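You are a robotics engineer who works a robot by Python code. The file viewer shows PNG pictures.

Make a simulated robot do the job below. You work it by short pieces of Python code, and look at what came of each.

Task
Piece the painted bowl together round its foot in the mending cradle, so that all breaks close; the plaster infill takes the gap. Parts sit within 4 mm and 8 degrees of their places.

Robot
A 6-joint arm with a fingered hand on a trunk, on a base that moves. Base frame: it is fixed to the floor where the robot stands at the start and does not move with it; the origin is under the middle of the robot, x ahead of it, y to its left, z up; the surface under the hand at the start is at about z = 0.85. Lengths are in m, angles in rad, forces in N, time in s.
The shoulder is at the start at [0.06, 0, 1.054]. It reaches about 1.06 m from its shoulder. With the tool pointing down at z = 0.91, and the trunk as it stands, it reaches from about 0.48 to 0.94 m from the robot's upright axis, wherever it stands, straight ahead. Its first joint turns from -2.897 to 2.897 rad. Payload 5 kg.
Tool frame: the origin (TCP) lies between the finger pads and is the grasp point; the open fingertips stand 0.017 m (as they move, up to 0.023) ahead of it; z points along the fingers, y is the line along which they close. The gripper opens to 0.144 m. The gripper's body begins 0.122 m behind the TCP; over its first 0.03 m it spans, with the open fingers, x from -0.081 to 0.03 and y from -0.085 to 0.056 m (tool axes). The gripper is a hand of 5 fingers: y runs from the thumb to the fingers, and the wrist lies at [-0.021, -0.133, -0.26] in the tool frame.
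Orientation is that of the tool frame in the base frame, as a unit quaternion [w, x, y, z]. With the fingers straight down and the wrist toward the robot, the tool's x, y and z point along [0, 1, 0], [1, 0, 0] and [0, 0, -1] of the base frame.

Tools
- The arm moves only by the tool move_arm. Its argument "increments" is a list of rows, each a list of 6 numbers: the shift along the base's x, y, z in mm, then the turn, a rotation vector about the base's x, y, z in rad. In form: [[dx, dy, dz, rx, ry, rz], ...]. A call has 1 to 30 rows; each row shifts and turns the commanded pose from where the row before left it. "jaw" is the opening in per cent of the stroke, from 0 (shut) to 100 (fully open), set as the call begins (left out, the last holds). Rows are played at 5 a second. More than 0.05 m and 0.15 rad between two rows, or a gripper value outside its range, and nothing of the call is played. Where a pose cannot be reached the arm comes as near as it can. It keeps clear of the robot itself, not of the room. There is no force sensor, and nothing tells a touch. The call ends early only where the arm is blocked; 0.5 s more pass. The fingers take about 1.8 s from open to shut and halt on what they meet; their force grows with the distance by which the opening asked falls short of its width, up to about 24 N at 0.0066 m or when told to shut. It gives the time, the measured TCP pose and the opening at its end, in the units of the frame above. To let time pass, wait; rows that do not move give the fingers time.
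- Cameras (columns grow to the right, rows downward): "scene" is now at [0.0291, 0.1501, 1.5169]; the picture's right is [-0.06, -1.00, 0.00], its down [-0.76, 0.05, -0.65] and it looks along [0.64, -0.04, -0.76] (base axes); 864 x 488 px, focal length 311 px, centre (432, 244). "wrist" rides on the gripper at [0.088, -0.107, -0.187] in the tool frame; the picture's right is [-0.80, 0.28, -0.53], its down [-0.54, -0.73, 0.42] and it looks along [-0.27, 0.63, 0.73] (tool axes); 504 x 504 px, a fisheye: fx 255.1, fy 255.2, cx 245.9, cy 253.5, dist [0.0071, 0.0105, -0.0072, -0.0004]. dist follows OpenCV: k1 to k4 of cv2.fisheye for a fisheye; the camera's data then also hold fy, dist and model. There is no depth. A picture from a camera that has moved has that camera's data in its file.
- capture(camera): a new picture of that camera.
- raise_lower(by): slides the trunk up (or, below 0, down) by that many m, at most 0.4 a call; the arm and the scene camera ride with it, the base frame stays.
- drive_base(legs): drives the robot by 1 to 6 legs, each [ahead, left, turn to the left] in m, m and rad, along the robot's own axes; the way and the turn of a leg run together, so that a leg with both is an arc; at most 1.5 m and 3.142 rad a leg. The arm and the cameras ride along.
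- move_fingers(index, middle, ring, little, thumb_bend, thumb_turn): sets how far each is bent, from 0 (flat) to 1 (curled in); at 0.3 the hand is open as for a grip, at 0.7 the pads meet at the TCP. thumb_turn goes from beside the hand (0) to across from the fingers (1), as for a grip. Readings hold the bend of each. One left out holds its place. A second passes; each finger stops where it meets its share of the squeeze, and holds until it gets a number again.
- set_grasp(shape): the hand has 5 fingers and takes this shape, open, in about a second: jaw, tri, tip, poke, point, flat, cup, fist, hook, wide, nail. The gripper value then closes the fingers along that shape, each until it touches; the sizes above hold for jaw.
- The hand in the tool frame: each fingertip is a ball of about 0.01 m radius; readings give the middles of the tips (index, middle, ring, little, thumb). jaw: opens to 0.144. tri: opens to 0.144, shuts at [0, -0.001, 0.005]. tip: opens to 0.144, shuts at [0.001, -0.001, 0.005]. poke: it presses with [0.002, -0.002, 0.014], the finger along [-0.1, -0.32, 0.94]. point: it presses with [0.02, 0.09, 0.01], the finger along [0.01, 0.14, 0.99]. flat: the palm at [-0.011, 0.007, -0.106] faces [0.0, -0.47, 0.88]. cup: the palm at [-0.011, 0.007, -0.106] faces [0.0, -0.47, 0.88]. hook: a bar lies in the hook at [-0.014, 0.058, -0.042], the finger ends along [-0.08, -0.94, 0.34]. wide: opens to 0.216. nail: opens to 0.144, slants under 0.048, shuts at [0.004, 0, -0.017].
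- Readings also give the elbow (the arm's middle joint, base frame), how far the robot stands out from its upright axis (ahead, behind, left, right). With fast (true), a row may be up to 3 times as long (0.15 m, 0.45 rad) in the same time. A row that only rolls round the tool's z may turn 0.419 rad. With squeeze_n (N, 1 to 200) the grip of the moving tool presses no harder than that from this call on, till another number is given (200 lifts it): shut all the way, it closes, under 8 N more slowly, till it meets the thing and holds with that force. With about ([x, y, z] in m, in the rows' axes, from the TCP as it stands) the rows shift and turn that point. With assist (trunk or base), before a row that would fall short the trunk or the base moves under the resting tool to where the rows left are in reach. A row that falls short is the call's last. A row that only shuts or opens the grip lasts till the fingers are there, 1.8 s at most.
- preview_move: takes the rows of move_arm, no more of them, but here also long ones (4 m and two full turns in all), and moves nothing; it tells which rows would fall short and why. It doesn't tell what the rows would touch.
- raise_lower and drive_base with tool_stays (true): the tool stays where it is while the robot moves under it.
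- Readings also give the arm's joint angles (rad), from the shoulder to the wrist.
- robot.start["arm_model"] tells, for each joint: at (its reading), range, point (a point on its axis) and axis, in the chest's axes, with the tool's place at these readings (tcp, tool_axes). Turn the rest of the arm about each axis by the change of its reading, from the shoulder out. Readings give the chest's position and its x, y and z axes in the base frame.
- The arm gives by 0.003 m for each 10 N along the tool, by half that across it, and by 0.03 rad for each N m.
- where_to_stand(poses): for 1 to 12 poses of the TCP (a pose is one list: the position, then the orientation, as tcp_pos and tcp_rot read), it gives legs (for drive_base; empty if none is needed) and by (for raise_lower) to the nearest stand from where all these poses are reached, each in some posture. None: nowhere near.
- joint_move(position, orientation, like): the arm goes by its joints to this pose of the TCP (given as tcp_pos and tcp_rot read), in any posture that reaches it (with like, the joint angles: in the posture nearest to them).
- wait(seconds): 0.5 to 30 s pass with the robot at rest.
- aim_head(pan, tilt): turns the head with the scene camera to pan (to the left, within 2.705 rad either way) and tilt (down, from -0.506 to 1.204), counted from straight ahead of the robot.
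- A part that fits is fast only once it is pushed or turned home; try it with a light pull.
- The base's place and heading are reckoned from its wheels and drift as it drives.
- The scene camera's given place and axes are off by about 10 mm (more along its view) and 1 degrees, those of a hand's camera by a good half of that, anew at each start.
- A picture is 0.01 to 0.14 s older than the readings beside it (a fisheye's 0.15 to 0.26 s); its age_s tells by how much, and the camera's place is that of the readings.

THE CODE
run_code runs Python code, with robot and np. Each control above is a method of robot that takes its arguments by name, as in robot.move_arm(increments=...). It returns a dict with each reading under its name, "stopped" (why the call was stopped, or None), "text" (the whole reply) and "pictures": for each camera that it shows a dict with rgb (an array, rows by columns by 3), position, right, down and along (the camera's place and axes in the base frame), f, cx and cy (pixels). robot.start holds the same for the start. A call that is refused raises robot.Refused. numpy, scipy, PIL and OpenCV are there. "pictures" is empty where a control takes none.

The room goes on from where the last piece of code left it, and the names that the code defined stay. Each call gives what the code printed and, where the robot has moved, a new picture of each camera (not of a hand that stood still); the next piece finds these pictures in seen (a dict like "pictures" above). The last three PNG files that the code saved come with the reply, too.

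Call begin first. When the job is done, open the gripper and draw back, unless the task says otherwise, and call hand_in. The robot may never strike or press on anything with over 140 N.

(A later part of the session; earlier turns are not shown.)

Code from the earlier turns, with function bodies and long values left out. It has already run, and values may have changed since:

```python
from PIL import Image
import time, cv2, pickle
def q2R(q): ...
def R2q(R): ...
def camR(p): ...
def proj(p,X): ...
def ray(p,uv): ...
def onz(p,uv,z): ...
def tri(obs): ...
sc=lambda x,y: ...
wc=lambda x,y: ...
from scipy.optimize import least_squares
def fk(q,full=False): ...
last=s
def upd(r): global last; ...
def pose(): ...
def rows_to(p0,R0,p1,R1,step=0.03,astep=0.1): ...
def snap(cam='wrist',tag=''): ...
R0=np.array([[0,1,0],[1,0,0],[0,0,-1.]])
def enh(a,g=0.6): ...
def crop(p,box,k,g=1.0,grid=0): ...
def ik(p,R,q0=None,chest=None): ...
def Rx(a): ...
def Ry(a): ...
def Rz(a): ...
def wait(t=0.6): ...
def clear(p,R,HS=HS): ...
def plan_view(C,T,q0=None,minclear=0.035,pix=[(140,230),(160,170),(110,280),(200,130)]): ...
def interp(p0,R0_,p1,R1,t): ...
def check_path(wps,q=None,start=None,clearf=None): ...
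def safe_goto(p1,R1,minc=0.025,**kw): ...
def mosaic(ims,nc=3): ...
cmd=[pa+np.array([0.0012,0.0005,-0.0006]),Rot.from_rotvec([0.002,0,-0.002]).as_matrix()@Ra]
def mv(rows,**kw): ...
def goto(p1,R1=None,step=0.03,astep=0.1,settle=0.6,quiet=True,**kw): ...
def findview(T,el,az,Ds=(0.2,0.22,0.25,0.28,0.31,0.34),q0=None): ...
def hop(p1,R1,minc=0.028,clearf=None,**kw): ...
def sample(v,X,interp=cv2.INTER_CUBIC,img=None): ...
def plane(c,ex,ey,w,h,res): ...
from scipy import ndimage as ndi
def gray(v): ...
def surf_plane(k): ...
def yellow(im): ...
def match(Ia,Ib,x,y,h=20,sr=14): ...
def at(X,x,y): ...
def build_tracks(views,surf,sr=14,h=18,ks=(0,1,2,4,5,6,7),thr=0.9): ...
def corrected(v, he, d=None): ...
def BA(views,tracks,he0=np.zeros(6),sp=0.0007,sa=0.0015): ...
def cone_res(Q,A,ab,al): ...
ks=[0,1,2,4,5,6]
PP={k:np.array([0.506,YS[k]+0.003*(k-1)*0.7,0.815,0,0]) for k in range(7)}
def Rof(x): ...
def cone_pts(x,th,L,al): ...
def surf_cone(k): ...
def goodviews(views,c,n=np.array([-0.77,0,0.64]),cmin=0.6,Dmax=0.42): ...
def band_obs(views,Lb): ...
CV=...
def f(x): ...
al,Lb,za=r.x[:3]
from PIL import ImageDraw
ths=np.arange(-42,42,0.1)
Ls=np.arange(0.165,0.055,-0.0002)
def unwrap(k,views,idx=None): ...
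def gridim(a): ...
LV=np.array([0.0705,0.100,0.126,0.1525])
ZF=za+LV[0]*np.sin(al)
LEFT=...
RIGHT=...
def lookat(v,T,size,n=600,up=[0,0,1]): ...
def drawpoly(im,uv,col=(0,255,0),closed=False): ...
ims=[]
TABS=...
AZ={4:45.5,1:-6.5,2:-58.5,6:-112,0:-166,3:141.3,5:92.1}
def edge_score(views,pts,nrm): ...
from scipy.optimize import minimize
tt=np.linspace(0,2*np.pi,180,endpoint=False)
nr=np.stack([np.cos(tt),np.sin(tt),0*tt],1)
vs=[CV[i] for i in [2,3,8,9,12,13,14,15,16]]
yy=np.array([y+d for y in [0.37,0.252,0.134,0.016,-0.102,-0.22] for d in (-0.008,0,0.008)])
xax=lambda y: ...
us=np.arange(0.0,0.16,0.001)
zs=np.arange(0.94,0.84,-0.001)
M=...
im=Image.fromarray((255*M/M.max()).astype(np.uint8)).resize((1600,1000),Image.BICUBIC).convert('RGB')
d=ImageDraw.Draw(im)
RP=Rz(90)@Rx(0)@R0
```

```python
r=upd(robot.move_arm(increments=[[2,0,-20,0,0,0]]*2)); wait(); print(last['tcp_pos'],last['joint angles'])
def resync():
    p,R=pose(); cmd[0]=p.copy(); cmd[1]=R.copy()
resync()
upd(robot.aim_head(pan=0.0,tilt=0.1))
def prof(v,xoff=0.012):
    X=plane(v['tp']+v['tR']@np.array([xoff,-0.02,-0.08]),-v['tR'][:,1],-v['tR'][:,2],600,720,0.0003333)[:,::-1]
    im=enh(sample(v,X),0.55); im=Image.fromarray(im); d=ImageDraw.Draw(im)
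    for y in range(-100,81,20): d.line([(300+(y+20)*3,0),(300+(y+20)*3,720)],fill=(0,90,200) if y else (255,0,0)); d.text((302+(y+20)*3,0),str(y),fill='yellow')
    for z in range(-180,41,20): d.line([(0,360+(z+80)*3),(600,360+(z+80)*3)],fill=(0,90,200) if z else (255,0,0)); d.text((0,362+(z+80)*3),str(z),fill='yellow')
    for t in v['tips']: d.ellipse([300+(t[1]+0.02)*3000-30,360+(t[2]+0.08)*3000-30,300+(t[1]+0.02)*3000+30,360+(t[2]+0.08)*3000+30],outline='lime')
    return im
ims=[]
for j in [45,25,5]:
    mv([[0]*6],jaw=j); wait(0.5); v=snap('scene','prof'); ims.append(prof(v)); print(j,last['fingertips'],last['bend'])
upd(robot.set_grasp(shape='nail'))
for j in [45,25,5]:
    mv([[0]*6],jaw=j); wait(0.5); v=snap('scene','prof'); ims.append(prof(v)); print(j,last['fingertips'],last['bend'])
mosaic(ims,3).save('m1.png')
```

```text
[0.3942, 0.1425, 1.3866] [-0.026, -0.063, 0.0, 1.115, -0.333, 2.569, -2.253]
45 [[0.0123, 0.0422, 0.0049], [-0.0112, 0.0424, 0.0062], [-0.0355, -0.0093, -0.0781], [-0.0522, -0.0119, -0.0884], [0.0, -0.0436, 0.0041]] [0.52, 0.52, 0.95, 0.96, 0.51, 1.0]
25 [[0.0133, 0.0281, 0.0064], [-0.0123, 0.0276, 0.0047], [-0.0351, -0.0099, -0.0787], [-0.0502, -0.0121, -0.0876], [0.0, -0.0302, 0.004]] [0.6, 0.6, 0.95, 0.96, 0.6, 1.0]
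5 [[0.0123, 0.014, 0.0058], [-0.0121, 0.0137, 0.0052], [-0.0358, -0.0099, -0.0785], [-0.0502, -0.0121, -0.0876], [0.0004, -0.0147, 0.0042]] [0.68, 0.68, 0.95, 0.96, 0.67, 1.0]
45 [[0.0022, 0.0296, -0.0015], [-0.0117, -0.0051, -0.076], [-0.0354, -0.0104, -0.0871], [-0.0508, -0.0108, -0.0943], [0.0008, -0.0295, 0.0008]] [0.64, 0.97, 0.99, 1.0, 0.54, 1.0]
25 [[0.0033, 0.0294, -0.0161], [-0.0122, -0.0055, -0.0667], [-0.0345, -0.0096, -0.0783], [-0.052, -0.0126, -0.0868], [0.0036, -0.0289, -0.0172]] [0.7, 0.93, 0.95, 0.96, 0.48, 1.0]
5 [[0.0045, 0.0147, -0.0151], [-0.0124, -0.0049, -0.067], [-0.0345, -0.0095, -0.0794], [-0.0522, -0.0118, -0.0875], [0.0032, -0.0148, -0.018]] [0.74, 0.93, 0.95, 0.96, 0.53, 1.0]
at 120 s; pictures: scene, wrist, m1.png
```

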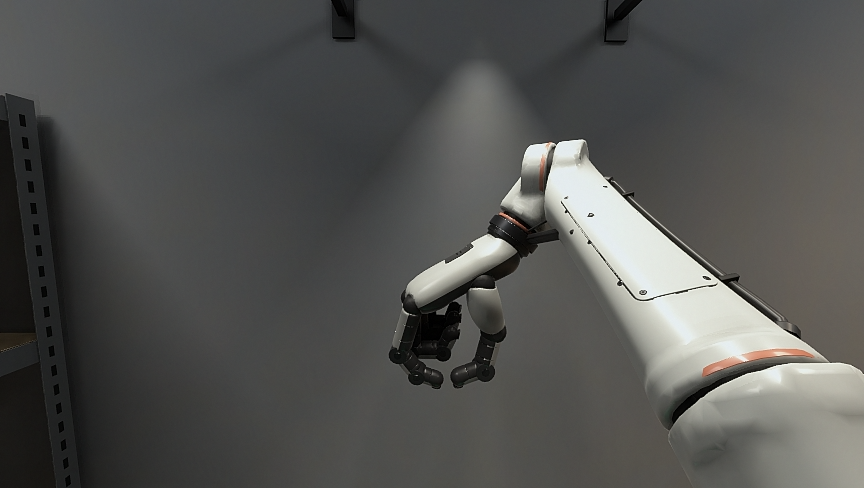

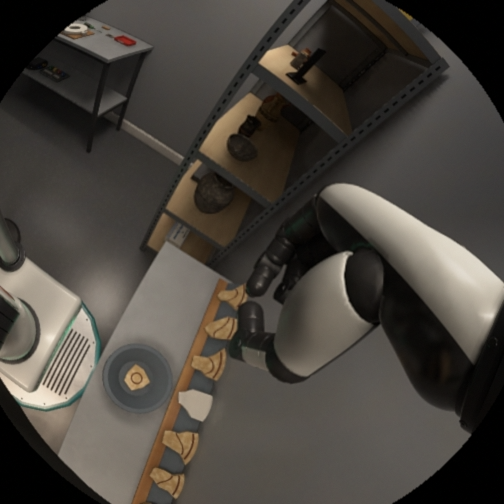

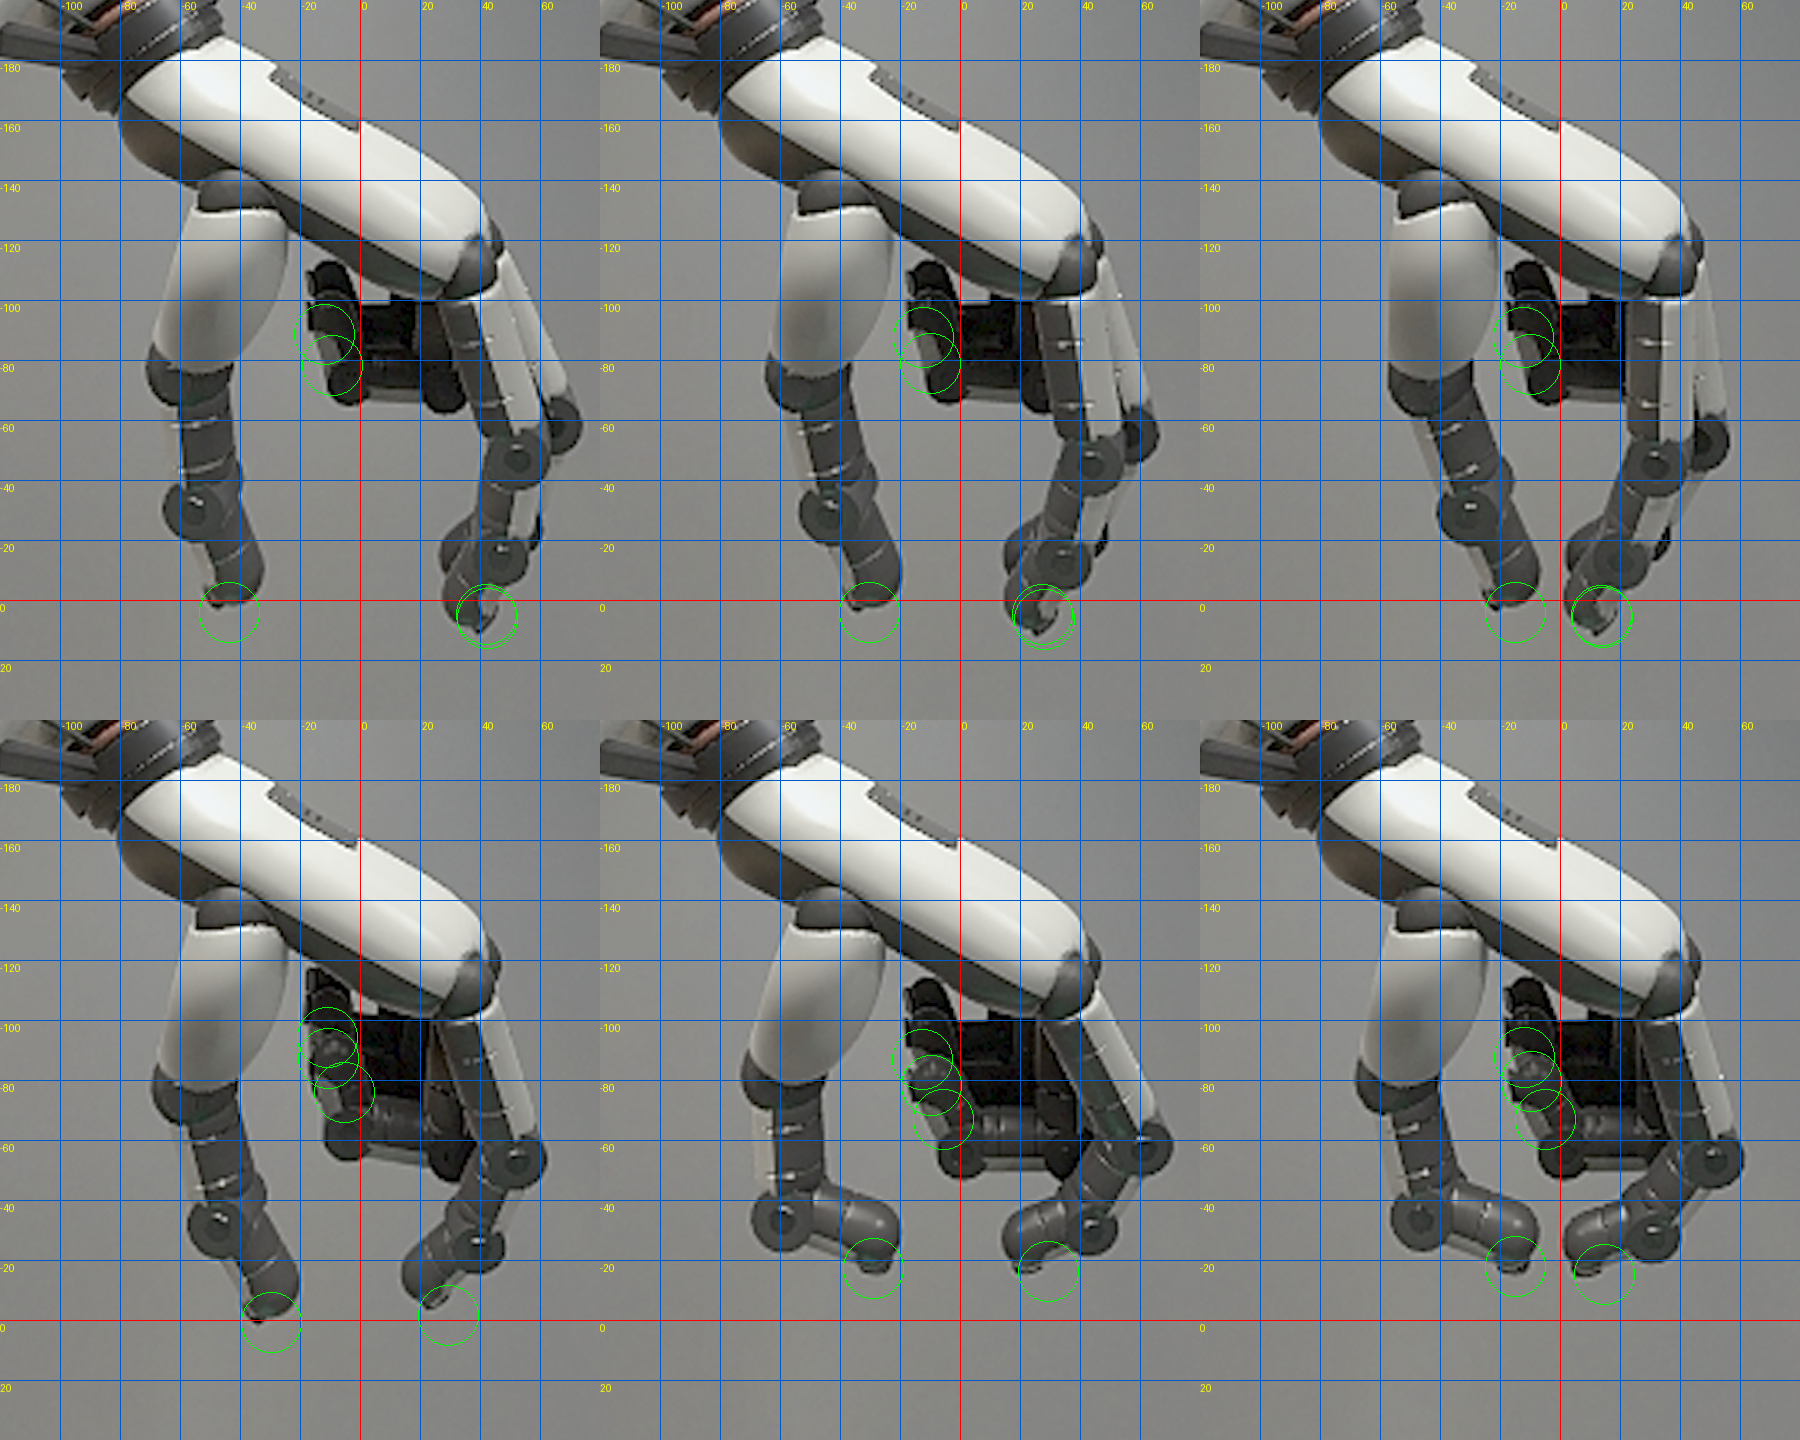

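```python
ims=[]
for i,y in [(11,0.8),(18,-0.7),(19,-0.8),(17,-0.9)]:
    X=plane([0.64,y,0.08],[0,-1,0],[1,0,0],300,200,0.001); a=enh(sample(CV[i],X),0.6); print(CV[i]['position'])
    im=Image.fromarray(a).resize((900,600),Image.BICUBIC); d=ImageDraw.Draw(im)
    for x in range(600,681,10): d.line([(0,300-(x-640)*3),(60,300-(x-640)*3)],fill='red'); d.text((62,295-(x-640)*3),str(x),fill='yellow')
    ims.append(im)
mosaic(ims,2).save('m1.png')
CC=np.array([0.407,0.074])
def place_pose(az,tilt=38):
    return np.r_[CC+0.091*np.array([np.cos(np.radians(az)),np.sin(np.radians(az))]),0.930],Rz(az)@Ry(tilt)@R0
print(Ry(38)@R0)
for dz in [0,-0.1,-0.2]:
    ch=np.array([0,0,1.053+dz]); print('trunk',dz)
    for az in [-166,-112,-58.5,-6.5,45.5,92,141.3]:
        p,R=place_pose(az); q,e=ik(p,R,np.array([0,-0.3,0,2.2,0,1.3,-np.radians(az)]),ch); print(az,q.round(2),round(e,4))
    for k in range(7):
        q,e=ik(np.array([PP[k][0]+0.075,PP[k][1],0.91]),Ry(-20)@R0,np.array([0,-0.3,0,2.2,0,0.7,0]),ch); print('pick',k,q.round(2),round(e,4))
```

```text
[0.4835 0.4311 1.1342]
[ 0.4962 -0.2913  1.1081]
[ 0.3696 -0.29    1.0983]
[ 0.4806 -0.1694  1.1319]
[[ 0.      0.788  -0.6157]
 [ 1.      0.      0.    ]
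 [ 0.     -0.6157 -0.788 ]]
trunk 0
-166 [-0.28 -0.52  0.    2.55 -0.38  1.36  2.8 ] 0.0912
-112 [ 0.19 -0.37  0.    2.49 -0.31  1.2   1.42] 0.0
-58.5 [ 0.15  0.01  0.    2.13 -0.31  1.19  0.54] 0.0
-6.5 [-0.07  0.23  0.    1.87 -0.34  1.25 -0.16] 0.0
45.5 [-0.34  0.23  0.    1.87 -0.35  1.25 -0.8 ] 0.0
92 [-0.55  0.05  0.    2.08 -0.34  1.19 -1.38] 0.0
141.3 [-0.64 -0.28  0.    2.42 -0.34  1.17 -2.14] 0.0
pick 0 [-0.93  0.42  0.    1.9   1.88 -0.86 -0.83] 0.0
pick 1 [-0.76  0.23  0.    2.19  1.6  -0.73 -0.71] 0.0
pick 2 [-0.51  0.07  0.    2.4   1.21 -0.57 -0.57] 0.0
pick 3 [-0.17 -0.03  0.    2.51  0.53 -0.41 -0.21] 0.0
pick 4 [ 0.21 -0.02  0.    2.5  -0.4  -0.42  0.47] 0.0
pick 5 [ 0.53  0.09  0.    2.37 -0.95 -0.58  0.88] 0.0
pick 6 [ 0.77  0.25  0.    2.15  1.52  0.73 -2.41] 0.0
trunk -0.1
-166 [-0.29 -0.71  0.    2.45 -0.5   1.66  2.68] 0.0
-112 [ 0.19 -0.48  0.    2.31 -0.44  1.56  1.3 ] 0.0
-58.5 [ 0.15 -0.09  0.    1.98 -0.42  1.5   0.43] 0.0
-6.5 [-0.07  0.14  0.    1.73 -0.45  1.54 -0.27] 0.0
45.5 [-0.34  0.14  0.    1.72 -0.46  1.54 -0.91] 0.0
92 [-0.55 -0.04  0.    1.93 -0.45  1.5  -1.49] 0.0
141.3 [-0.64 -0.39  0.    2.25 -0.46  1.52 -2.27] 0.0
pick 0 [-0.93  0.28  0.    1.83 -1.5   0.91  1.54] 0.0
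pick 1 [-0.76  0.05  0.    2.11 -1.56  0.73  1.62] 0.0
pick 2 [-0.51 -0.14  0.    2.31 -1.61  0.49  1.65] 0.0
pick 3 [-0.17 -0.25  0.    2.42 -1.68  0.17  1.69] 0.0
pick 4 [ 0.21 -0.24  0.    2.41  1.57  0.2  -1.78] 0.0
pick 5 [ 0.53 -0.11  0.    2.29  1.35  0.51 -1.91] 0.0
pick 6 [ 0.77  0.08  0.    2.07  1.17  0.74 -1.99] 0.0
trunk -0.2
-166 [-0.29 -0.7   0.    2.2  -0.66  1.99  2.53] 0.0
-112 [ 0.19 -0.49  0.    2.08 -0.59  1.89  1.16] 0.0
-58.5 [ 0.15 -0.11  0.    1.76 -0.56  1.82  0.3 ] 0.0
-6.5 [-0.07  0.12  0.    1.51 -0.59  1.86 -0.4 ] 0.0
45.5 [-0.34  0.12  0.    1.5  -0.6   1.86 -1.05] 0.0
92 [-0.55 -0.07  0.    1.72 -0.59  1.82 -1.63] 0.0
141.3 [-0.64 -0.41  0.    2.02 -0.6   1.85 -2.42] 0.0
pick 0 [-0.93  0.19  0.    1.69 -1.34  1.02  1.22] 0.0
pick 1 [-0.76 -0.05  0.    1.96 -1.29  0.83  1.21] 0.0
pick 2 [-0.51 -0.25  0.    2.15 -1.13  0.6   1.05] 0.0
pick 3 [-0.17 -0.37  0.    2.25 -0.59  0.35  0.48] 0.0
pick 4 [ 0.21 -0.36  0.    2.24  0.48  0.37 -0.76] 0.0
pick 5 [ 0.53 -0.23  0.    2.13  0.84  0.62 -1.39] 0.0
pick 6 [ 0.77 -0.02  0.    1.93  0.86  0.84 -1.65] 0.0
at 120 s; pictures: m1.png
```

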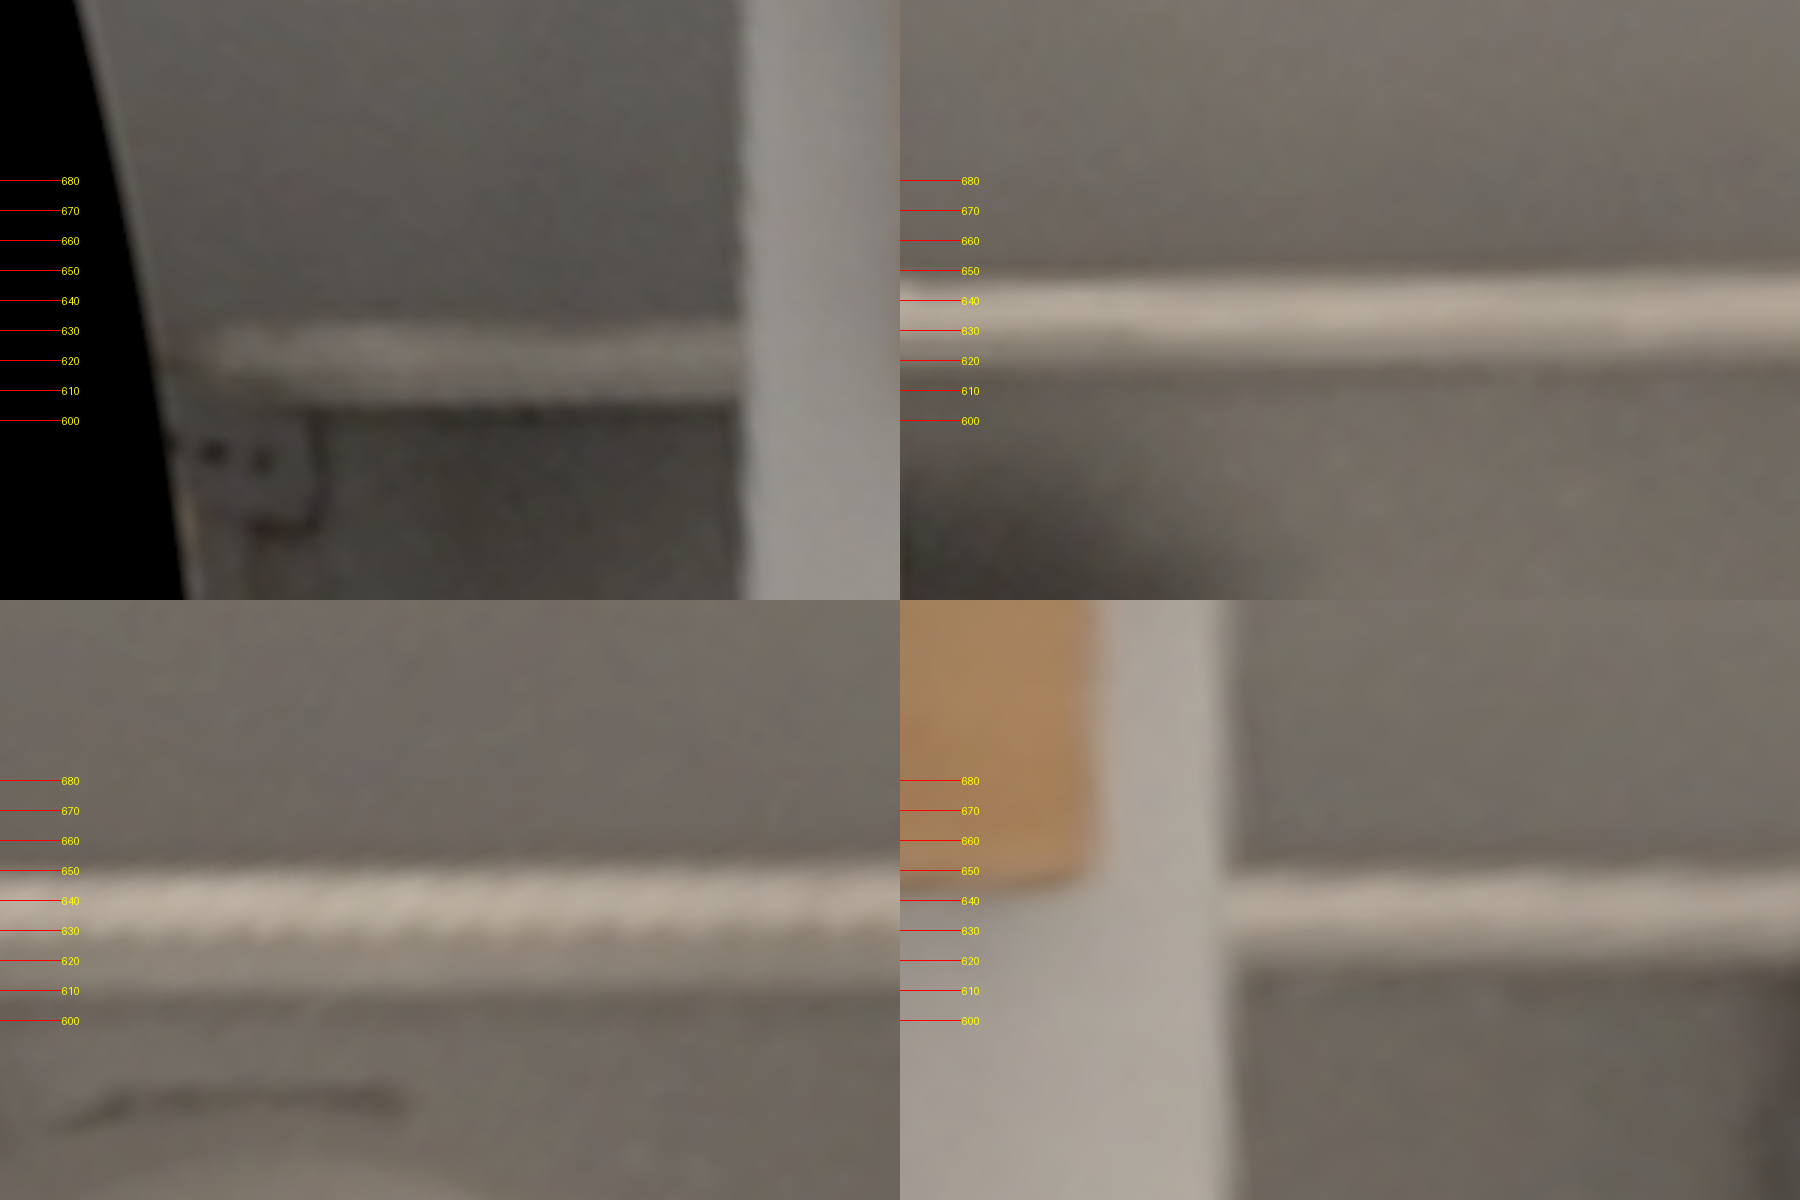

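```python
xwall=lambda y:0.640-0.01*y
upd(robot.set_grasp(shape='tri')); mv([[0]*6],jaw=25)
def go(wps,minc=0.02,clearf=None,**kw):
    wps=[(np.array(p,float),R) for p,R in wps]
    c=check_path(wps,start=(cmd[0],cmd[1]),clearf=clearf)
    if c['clear']<minc or c['ikerr']>1e-3 or c['jump']>0.6: raise Exception('path bad '+str(c))
    for w in wps[:-1]: goto(*w,settle=0)
    return goto(*wps[-1],**kw)
go([([0.43,-0.05,1.3],Rz(45)@R0),([0.42,-0.33,1.28],Rz(-20)@R0)],quiet=False)
SV=[]
def headset(L):
    for pan,tilt in L:
        upd(robot.aim_head(pan=pan,tilt=tilt)); wait(0.5); SV.append(snap('scene','cal'))
headset([(-0.065,0.867),(0.3,0.5),(-0.4,1.1),(0,0.35)])
r=upd(robot.raise_lower(by=-0.22)); wait(); print(r['text']); 
cmd[0]=cmd[0]+[0,0,-0.22]; print((pose()[0]-cmd[0])*1000)
headset([(0.4,0.3),(-0.4,0.9),(0,0.15),(-0.1,0.68)])
```

```text
err mm [-1.8  2.7 -0.2] mrad [ 1. -2. -1.]
time: 140.8
tcp_pos: [0.4201, -0.3265, 1.0595]
tcp_rot: [0.0, 0.819, 0.573, 0.001]
gripper_width: 0.0347
shape: tri
bend: [0.59, 0.6, 0.95, 0.96, 0.6, 1.0]
fingertips: [[0.0125, 0.0282, 0.0062], [-0.013, 0.0281, 0.0063], [-0.0357, -0.0099, -0.0775], [-0.0515, -0.0118, -0.0873], [0.0003, -0.0297, 0.0043]]
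joint angles: [0.925, -0.152, 0.0, 1.497, -0.075, 1.485, -1.025]
elbow: [0.0527, 0.0111, 1.1915]
trunk travel left (down, up): [-0.243, 0.347]
robot x, y, heading: [0.0045, -0.003, 0.002]
stands out: [0.496, 0.319, 0.319, 0.421]
chest position: [-0.0015, -0.0003, 0.8351]
chest axes: [[1.0, 0.0, -0.0002], [0.0, 1.0, 0.0003], [0.0002, -0.0003, 1.0]]
head pan, tilt: [0.0, 0.351]
[ 0.   3.5 -0.6]
at 149 s; pictures: scene, wrist
```

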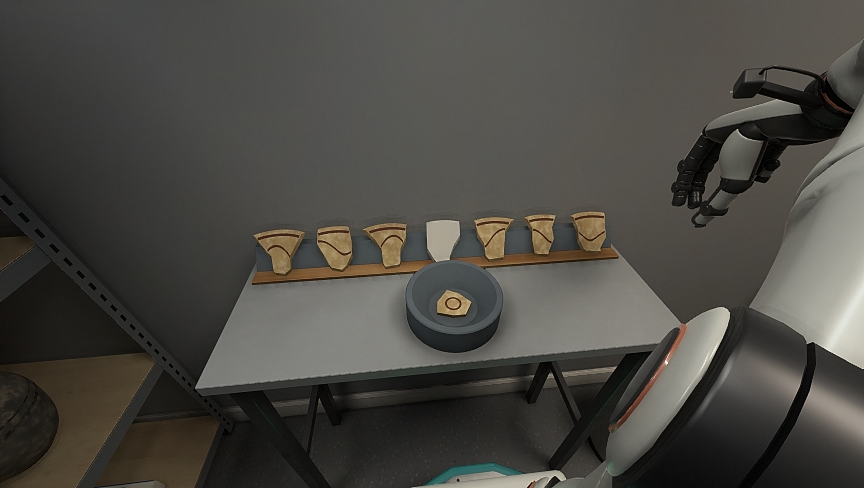

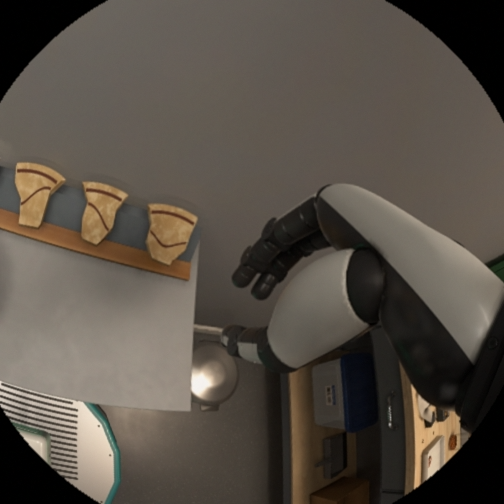

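```python
G=dict(tf=0.007,ro=0.0465,rim=0.1025)
RL=LV*np.cos(al); TA=np.tan(al); HT=(RL[3]-RL[0])*TA
GEO={k:np.r_[LEFT[k],RIGHT[k],np.ravel(TABS[k]),LEFT[k][3],RIGHT[k][3]].astype(float) for k in range(7)}
def crack(g,side,rs,rim):
    az=np.radians(np.r_[g[4*side:4*side+4],g[12+side]]); R_=np.r_[RL,rim]; V=np.stack([R_*np.cos(az),R_*np.sin(az)],1); out=[]
    for r in rs:
        j=int(np.clip(np.searchsorted(R_,r-1e-9)-1,0,3)); a=V[j]; d=V[j+1]-a
        A=d@d; B=a@d; t=(-B+np.sqrt(B*B-A*(a@a-r*r)))/A; q=a+t*d; out.append(np.arctan2(q[1],q[0]))
    return np.array(out)
NC=9
def verts(g,G=G):
    ro,tf=G['ro'],G['tf']; rim=ro+(HT+tf)/TA
    rs=np.array([RL[0],ro,0.054,RL[1],0.0695,RL[2],0.0856,RL[3],rim]); tl=crack(g,0,rs,rim); tr=crack(g,1,rs,rim); w=np.linspace(0,1,NC)
    th=tl[:,None]*(1-w)+tr[:,None]*w; xy=np.stack([rs[:,None]*np.cos(th),rs[:,None]*np.sin(th)],-1)
    tab=(g[8:10]*(1-w[:,None])+g[10:12]*w[:,None])/1000; xy=np.concatenate([tab[None],xy]); rr=np.r_[0.03,rs]
    zi=tf+np.clip((rr-RL[0])*TA,0,HT); zo=np.clip((rr-ro)*TA,0,None); zo[-1]=zi[-1]-1e-5
    return np.concatenate([np.concatenate([xy,z[:,None,None]+0*xy[...,:1]],-1).reshape(-1,3) for z in (zi,zo)])
NR=10; NV=NR*NC; F=[]
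def quad(a,b,c,d): F.extend([(a,b,c),(a,c,d)])
for i in range(NR-1):
    for j in range(NC-1):
        a=i*NC+j; quad(a,a+1,a+NC+1,a+NC); quad(NV+a,NV+a+NC,NV+a+NC+1,NV+a+1)
loop=list(range(NC))+[i*NC+NC-1 for i in range(1,NR)]+[(NR-1)*NC+j for j in range(NC-2,-1,-1)]+[i*NC for i in range(NR-2,0,-1)]
for a,b in zip(loop,loop[1:]+loop[:1]): quad(b,a,NV+a,NV+b)
F=np.array(F); ED={}
for n_,t in enumerate(F):
    for a,b in((0,1),(1,2),(2,0)): ED.setdefault((min(t[a],t[b]),max(t[a],t[b])),[]).append(n_)
EV=np.array(list(ED.keys())); EF=np.array(list(ED.values()))
V=verts(GEO[0]); print('vol cm3',np.einsum('ij,ij->i',V[F[:,0]],np.cross(V[F[:,1]],V[F[:,2]])).sum()/6*1e6)
def hidden(C,Q,Vs,eps=0.002):
    h=np.zeros(len(Q),bool); D=Q-C; L=np.linalg.norm(D,axis=1); D=D/L[:,None]
    for V in Vs:
        a=V[F[:,0]]; e1=V[F[:,1]]-a; e2=V[F[:,2]]-a; s_=C-a; n=np.cross(e1,e2); det=-(D@n.T); det[np.abs(det)<1e-15]=1e-15
        u=(D@np.cross(e2,s_).T)/det; v=(D@np.cross(s_,e1).T)/det; t=np.einsum('ij,ij->i',s_,n)/det
        h|=((u>1e-6)&(v>1e-6)&(u+v<1-1e-6)&(t>0)&(t<L[:,None]-eps)).any(1)
    return h
def silhouette(V,C,step=0.003,others=()):
    n=np.cross(V[F[:,1]]-V[F[:,0]],V[F[:,2]]-V[F[:,0]]); fr=np.einsum('ij,ij->i',n,C-V[F[:,0]])>0
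    A=[];B=[];T=[];O=[]
    for e in np.where(fr[EF[:,0]]!=fr[EF[:,1]])[0]:
        a,b=EV[e]; L=np.linalg.norm(V[a]-V[b])
        if L<0.002: continue
        f_=EF[e,0] if fr[EF[e,0]] else EF[e,1]; t=list(F[f_]); i=t.index(a)
        if t[(i+1)%3]!=b: a,b=b,a
        m=int(np.ceil(L/step))
        for t_ in (np.arange(m)+0.5)/m: A.append(a);B.append(b);T.append(t_)
    A,B,T=np.array(A),np.array(B),np.array(T); Q=V[A]*(1-T[:,None])+V[B]*T[:,None]
    ok=~hidden(C,Q,[V,*others]); return A[ok],B[ok],T[ok]
def Tof(p,R): T=np.eye(4); T[:3,:3]=R; T[:3,3]=p; return T
def app(T,X): return X@T[:3,:3].T+T[:3,3]
def normals2(v,Q,Dq):
    uv=proj(v,Q); t=proj(v,Q+Dq/np.linalg.norm(Dq,axis=1)[:,None]*0.0005)-uv; t/=np.linalg.norm(t,axis=1)[:,None]+1e-12
    return uv,np.stack([-t[:,1],t[:,0]],1)
def profiles(v,uv,n,ss):
    xy=(uv[:,None]+n[:,None]*ss[None,:,None]).astype(np.float32)
    if 'f32' not in v: v['f32']=v['rgb'].astype(np.float32)
    return cv2.remap(v['f32'],xy[...,0],xy[...,1],cv2.INTER_CUBIC)
def sil_obs(v,Vw,plaster,sr=3,others=()):
    A,B,T=silhouette(Vw,v['position'],others=others); Q=Vw[A]*(1-T[:,None])+Vw[B]*T[:,None]
    uv,n=normals2(v,Q,Vw[B]-Vw[A]); ss=np.arange(-sr-2,sr+2.01,0.25); I=profiles(v,uv,n,ss)
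    sig=I.mean(2) if plaster else (I[...,0]+I[...,1])*0.5-I[...,2]+0.35*I[...,1]
    g=-ndi.gaussian_filter1d(sig,2,axis=1,order=1)*4; g[:,:8]=0; g[:,-8:]=0
    j=(g*np.exp(-0.5*(ss/(1.2*sr))**2)).argmax(1).clip(9,len(ss)-10); ii=np.arange(len(j))
    for _ in range(3): j=(j+(g[ii,j+1]>g[ii,j])-1*(g[ii,j-1]>g[ii,j])).clip(9,len(ss)-10)
    den=g[ii,j-1]+g[ii,j+1]-2*g[ii,j]; d=ss[j]+0.25*np.clip(0.5*(g[ii,j-1]-g[ii,j+1])/np.where(den==0,-1,den),-1,1)
    ci=I[ii,j-7]; co=I[ii,j+7]; H,W=v['rgb'].shape[:2]
    ok=(g[ii,j]>7)&(j>9)&(j<len(ss)-10)&(co.mean(1)>12)&(uv[:,0]>5)&(uv[:,0]<W-6)&(uv[:,1]>5)&(uv[:,1]<H-6)
    if plaster: ok&=(ci.mean(1)>co.mean(1)+15)&(yellow(ci)<0.3)
    else: ok&=(yellow(ci)>0.3)&(ci[:,1]>0.68*ci[:,0])&(yellow(co)<0.27)
    return A[ok],B[ok],T[ok],(uv+n*d[:,None])[ok],n[ok]
RACK={k:Tof([PP[k][0],PP[k][1],ZF-0.007],np.eye(3)) for k in range(7)}
def draw_piece(im,pj,Vw,C,col=(0,255,0)):
    A,B,T=silhouette(Vw,C,0.002)
    for q in pj(Vw[A]*(1-T[:,None])+Vw[B]*T[:,None]): cv2.circle(im,tuple(np.round(q).astype(int)),1,col,-1)
def viewsfor(views,c,Dmax=0.36):
    o=[]
    for i,v in enumerate(views):
        uv=proj(v,c)[0]
        if np.linalg.norm(v['position']-c)<Dmax and np.hypot(*(uv-250))<255 and uv.min()>15 and uv.max()<490 and not (uv[0]>215 and uv[1]>150): o.append(i)
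    return o
for it in range(3):
    obs=[(k,i,sil_obs(CV[i],app(RACK[k],verts(GEO[k])),k==3,2.5)) for k in range(7) for i in viewsfor(CV,RACK[k][:3,3]+[0.07,0,0.04])]
    G0={k:GEO[k].copy() for k in GEO} if it==0 else G0
    def f(x):
        Gx=dict(tf=x[0]/1000,ro=x[1]/1000); Vs={k:verts(x[3+14*k:17+14*k],Gx)+[PP[k][0],PP[k][1],ZF-Gx['tf']] for k in range(7)}; out=[]
        for k,i,(A,B,T,uv,n) in obs:
            Vw=Vs[k]; out.append((np.einsum('ij,ij->i',proj(CV[i],Vw[A]*(1-T[:,None])+Vw[B]*T[:,None])-uv,n)+x[2])/0.3)
        return np.r_[np.concatenate(out),(x[3:]-np.concatenate([G0[k] for k in range(7)]))/0.7]
    r=least_squares(f,np.r_[G['tf']*1000,G['ro']*1000,0,np.concatenate([GEO[k] for k in range(7)])],loss='cauchy',max_nfev=8)
    G['tf'],G['ro']=r.x[:2]/1000
    for k in range(7): GEO[k]=r.x[3+14*k:17+14*k]; RACK[k][2,3]=ZF-G['tf']
    print(r.x[:3],len(r.fun),np.median(np.abs(r.fun))*0.3)
for k in range(7): print(k,GEO[k].round(1))
ims=[]
for k,i in [(1,11),(3,12),(4,14),(2,10),(0,11),(6,18)]:
    im,pj=lookat(CV[i],[PP[k][0]+0.065,PP[k][1],0.9],0.13,620); im=enh(im,0.6); draw_piece(im,pj,app(RACK[k],verts(GEO[k])),CV[i]['position']); ims.append(im)
mosaic(ims,3).save('m2.png')
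```

```text
vol cm3 40.94623723974879
[ 3.2746 47.8838 -0.761 ] 2565 0.2254490200535253
[ 1.4706 48.7779 -0.5481] 2812 0.1882382827572482
[ 1.3296 48.7511 -0.5715] 2782 0.19461197768568164
0 [ 25.6  20.2  28.   31.9 -24.7 -18.6 -27.  -31.9  31.2  12.1  26.2  -9.7  34.2 -33. ]
1 [ 22.2  28.4  30.9  23.6 -26.7 -34.  -26.9 -19.1  35.3  11.3  26.2 -11.   21.4 -16.5]
2 [ 25.4  19.3  26.5  41.7 -29.  -21.7 -27.6 -24.3  25.9  12.5  30.9 -18.4  33.7 -23.1]
3 [ 30.   36.2  30.5  21.7 -19.2 -24.1 -31.1 -25.6  23.7  13.6  35.2 -14.7  20.1 -23.7]
4 [ 27.6  22.4  30.   26.2 -30.9 -24.6 -21.7 -28.7  26.5  16.   30.9 -20.4  25.4 -30.9]
5 [ 30.6  25.3  18.6  24.6 -19.1 -25.3 -18.2 -20.2  34.   16.3  30.   -8.1  25.  -20.5]
6 [ 25.9  32.1  26.6  29.7 -28.4 -34.6 -26.3 -22.4  33.4  12.9  28.8 -18.1  29.8 -20.7]
at 149 s; pictures: m2.png
```

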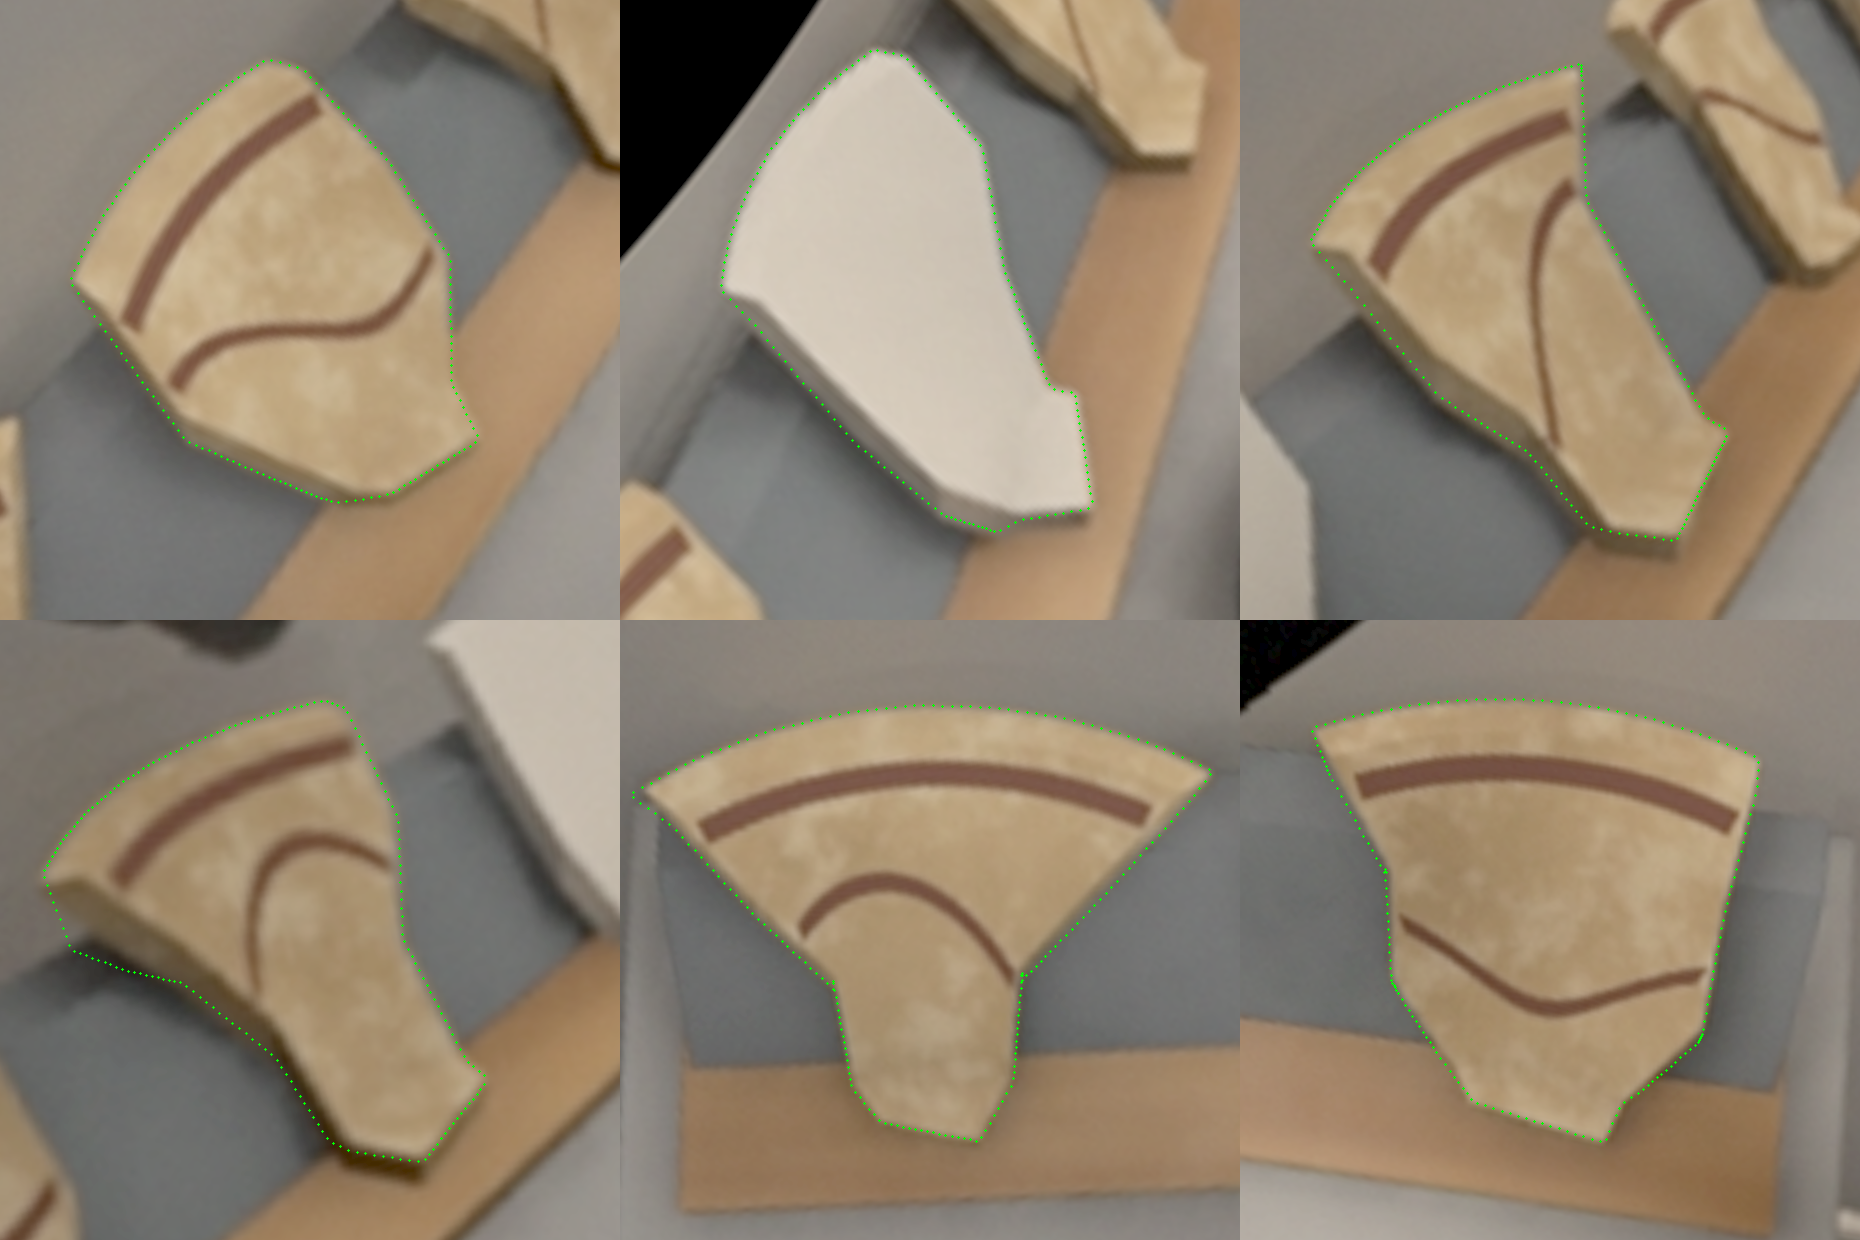

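```python
NSURF=4*(NR-1)*(NC-1)
def silhouette(V,C,step=0.003,others=(),allt=False):
    n=np.cross(V[F[:,1]]-V[F[:,0]],V[F[:,2]]-V[F[:,0]]); dd=C-V[F[:,0]]; cs=np.einsum('ij,ij->i',n,dd)/(np.linalg.norm(n,axis=1)*np.linalg.norm(dd,axis=1)+1e-20); fr=cs>0
    A=[];B=[];T=[]
    for e in np.where(fr[EF[:,0]]!=fr[EF[:,1]])[0]:
        a,b=EV[e]; L=np.linalg.norm(V[a]-V[b])
        if L<0.002: continue
        f_=EF[e,0] if fr[EF[e,0]] else EF[e,1]; t=list(F[f_]); i=t.index(a)
        if not allt and f_>=NSURF and cs[f_]<allcos[0]: continue
        if t[(i+1)%3]!=b: a,b=b,a
        m=int(np.ceil(L/step))
        for t_ in (np.arange(m)+0.5)/m: A.append(a);B.append(b);T.append(t_)
    A,B,T=np.array(A,int),np.array(B,int),np.array(T); Q=V[A]*(1-T[:,None])+V[B]*T[:,None]
    ok=~hidden(C,Q,[V,*others]); return A[ok],B[ok],T[ok]
allcos=[2]
def draw_piece(im,pj,Vw,C,col=(0,255,0)):
    A,B,T=silhouette(Vw,C,0.002,allt=True)
    for q in pj(Vw[A]*(1-T[:,None])+Vw[B]*T[:,None]): cv2.circle(im,tuple(np.round(q).astype(int)),1,col,-1)
G.update(tf=0.007,ro=0.0465)
for k in range(7): GEO[k]=G0[k].copy(); RACK[k][2,3]=ZF-0.007
for it in range(2):
    obs=[(k,i,sil_obs(CV[i],app(RACK[k],verts(GEO[k])),k==3,2)) for k in range(7) for i in viewsfor(CV,RACK[k][:3,3]+[0.07,0,0.04])]
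    def f(x):
        Gx=dict(tf=0.007,ro=x[1]/1000); Vs={k:verts(x[3+14*k:17+14*k],Gx)+[PP[k][0],PP[k][1],ZF-Gx['tf']] for k in range(7)}; out=[]
        for k,i,(A,B,T,uv,n) in obs:
            Vw=Vs[k]; out.append((np.einsum('ij,ij->i',proj(CV[i],Vw[A]*(1-T[:,None])+Vw[B]*T[:,None])-uv,n)+x[2])/0.3)
        return np.r_[np.concatenate(out),(x[3:]-np.concatenate([G0[k] for k in range(7)]))/0.5,x[0]-7]
    r=least_squares(f,np.r_[7,G['ro']*1000,0,np.concatenate([GEO[k] for k in range(7)])],loss='soft_l1',max_nfev=8)
    G['ro']=r.x[1]/1000
    for k in range(7): GEO[k]=r.x[3+14*k:17+14*k]
    print(r.x[:3],len(r.fun),np.median(np.abs(r.fun))*0.3)
for k in range(7): print(k,GEO[k].round(1))
ORD=[4,1,2,6,0,3,5]
for a,b in zip(ORD,ORD[1:]+ORD[:1]): print(a,b,(np.r_[GEO[a][4:8],GEO[a][13]]-np.r_[GEO[b][:4],GEO[b][12]]).round(1),(AZ[b]-AZ[a]+180)%360-180)
# painted lines: centre points and tangents in the piece frame
PAINT={}
for k in ks:
    idx,I=unwrap(k,CV); g=np.median([np.log(a[...,1]+8.) for a in I],0); red=np.median([a[...,1]/(a[...,0]+1.) for a in I],0); yl=np.median([yellow(a) for a in I],0)
    m=ndi.binary_opening((red<0.7)&(yl>0.3),iterations=2); lab,n_=ndi.label(m); sz=ndi.sum(m,lab,range(1,n_+1)); pts=[];tan=[]; ends=[]
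    for l in np.argsort(-sz)[:2]+1:
        mm=lab==l; cols=np.where(mm.any(0))[0]; cs=cols[12:-12]; Lc=np.array([Ls[mm[:,c]].mean() for c in cs]); tc=-np.radians(ths[cs])
        co=np.polyfit(tc,Lc,1 if Lc.mean()>0.138 else 5); tq=tc[::20]
        pf=lambda t:np.stack([np.polyval(co,t)*np.cos(al)*np.cos(t),np.polyval(co,t)*np.cos(al)*np.sin(t),0.007+(np.polyval(co,t)-LV[0])*np.sin(al)],-1)
        pts.append(pf(tq)); tan.append(pf(tq+1e-3)-pf(tq)); print(k,round(Lc.mean(),4),-ths[cols[[0,-1]]].round(1),(np.polyval(co,tc)-Lc).std().round(5))
    PAINT[k]=(np.concatenate(pts),np.concatenate(tan))
```

```text
code27:9: RuntimeWarning: invalid value encountered in sqrt
  A=d@d; B=a@d; t=(-B+np.sqrt(B*B-A*(a@a-r*r)))/A; q=a+t*d; out.append(np.arctan2(q[1],q[0]))
[ 7.     44.0024 -0.2087] 1211 0.11376026666115485
[ 7.     44.1295 -0.336 ] 1850 0.12407342962198592
0 [ 25.2  20.1  27.7  32.  -24.4 -18.4 -25.5 -32.   31.2  12.1  26.2  -9.8  31.9 -31.9]
1 [ 21.8  27.3  30.7  23.6 -26.6 -34.  -26.8 -18.9  35.2  11.2  26.2 -11.   22.9 -16.4]
2 [ 25.2  19.   25.1  33.  -28.6 -21.5 -27.4 -24.2  25.9  12.5  30.9 -18.4  32.8 -22.8]
3 [ 28.5  35.4  27.4  21.7 -18.9 -24.  -31.2 -25.4  23.1  14.3  34.6 -14.7  21.  -23.6]
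4 [ 27.9  21.9  28.6  26.2 -30.6 -24.5 -21.6 -28.5  26.5  16.   30.9 -20.4  25.4 -30.3]
5 [ 30.3  25.1  18.4  23.5 -18.5 -25.2 -18.1 -20.2  34.   16.2  30.   -8.1  23.6 -20.3]
6 [ 25.   32.2  26.1  29.1 -28.2 -34.3 -26.3 -22.2  33.4  12.9  28.8 -18.1  29.5 -20.9]
4 1 [-52.4 -51.9 -52.3 -52.1 -53.2] -52.0
1 2 [-51.9 -53.  -51.9 -51.9 -49.1] -52.0
2 6 [-53.6 -53.7 -53.6 -53.4 -52.3] -53.5
6 0 [-53.4 -54.5 -54.  -54.2 -52.8] -54
0 3 [-52.9 -53.8 -52.9 -53.7 -52.9] -52.69999999999999
3 5 [-49.2 -49.1 -49.6 -48.9 -47.2] -49.20000000000002
5 4 [-46.5 -47.1 -46.7 -46.4 -45.7] -46.599999999999994
0 0.0628 [42.  18.5] 0.00042
0 0.1443 [ 29.3 -28.5] 9e-05
1 0.1071 [ 27.4 -30.4] 8e-05
1 0.1443 [ 23.7 -19.3] 9e-05
2 0.1443 [ 29.3 -23.4] 0.0001
2 0.1216 [ 18.6 -23.2] 7e-05
4 0.0644 [42.  26.5] 0.00018
4 0.1442 [ 25.  -24.4] 0.0001
5 0.0624 [-11.7 -41.9] 0.00075
5 0.0588 [42.   2.2] 0.00031
6 0.0597 [42.   7.5] 0.00032
6 0.1442 [ 26.8 -21.4] 7e-05
at 149 s; pictures: none, as the robot has not moved
```

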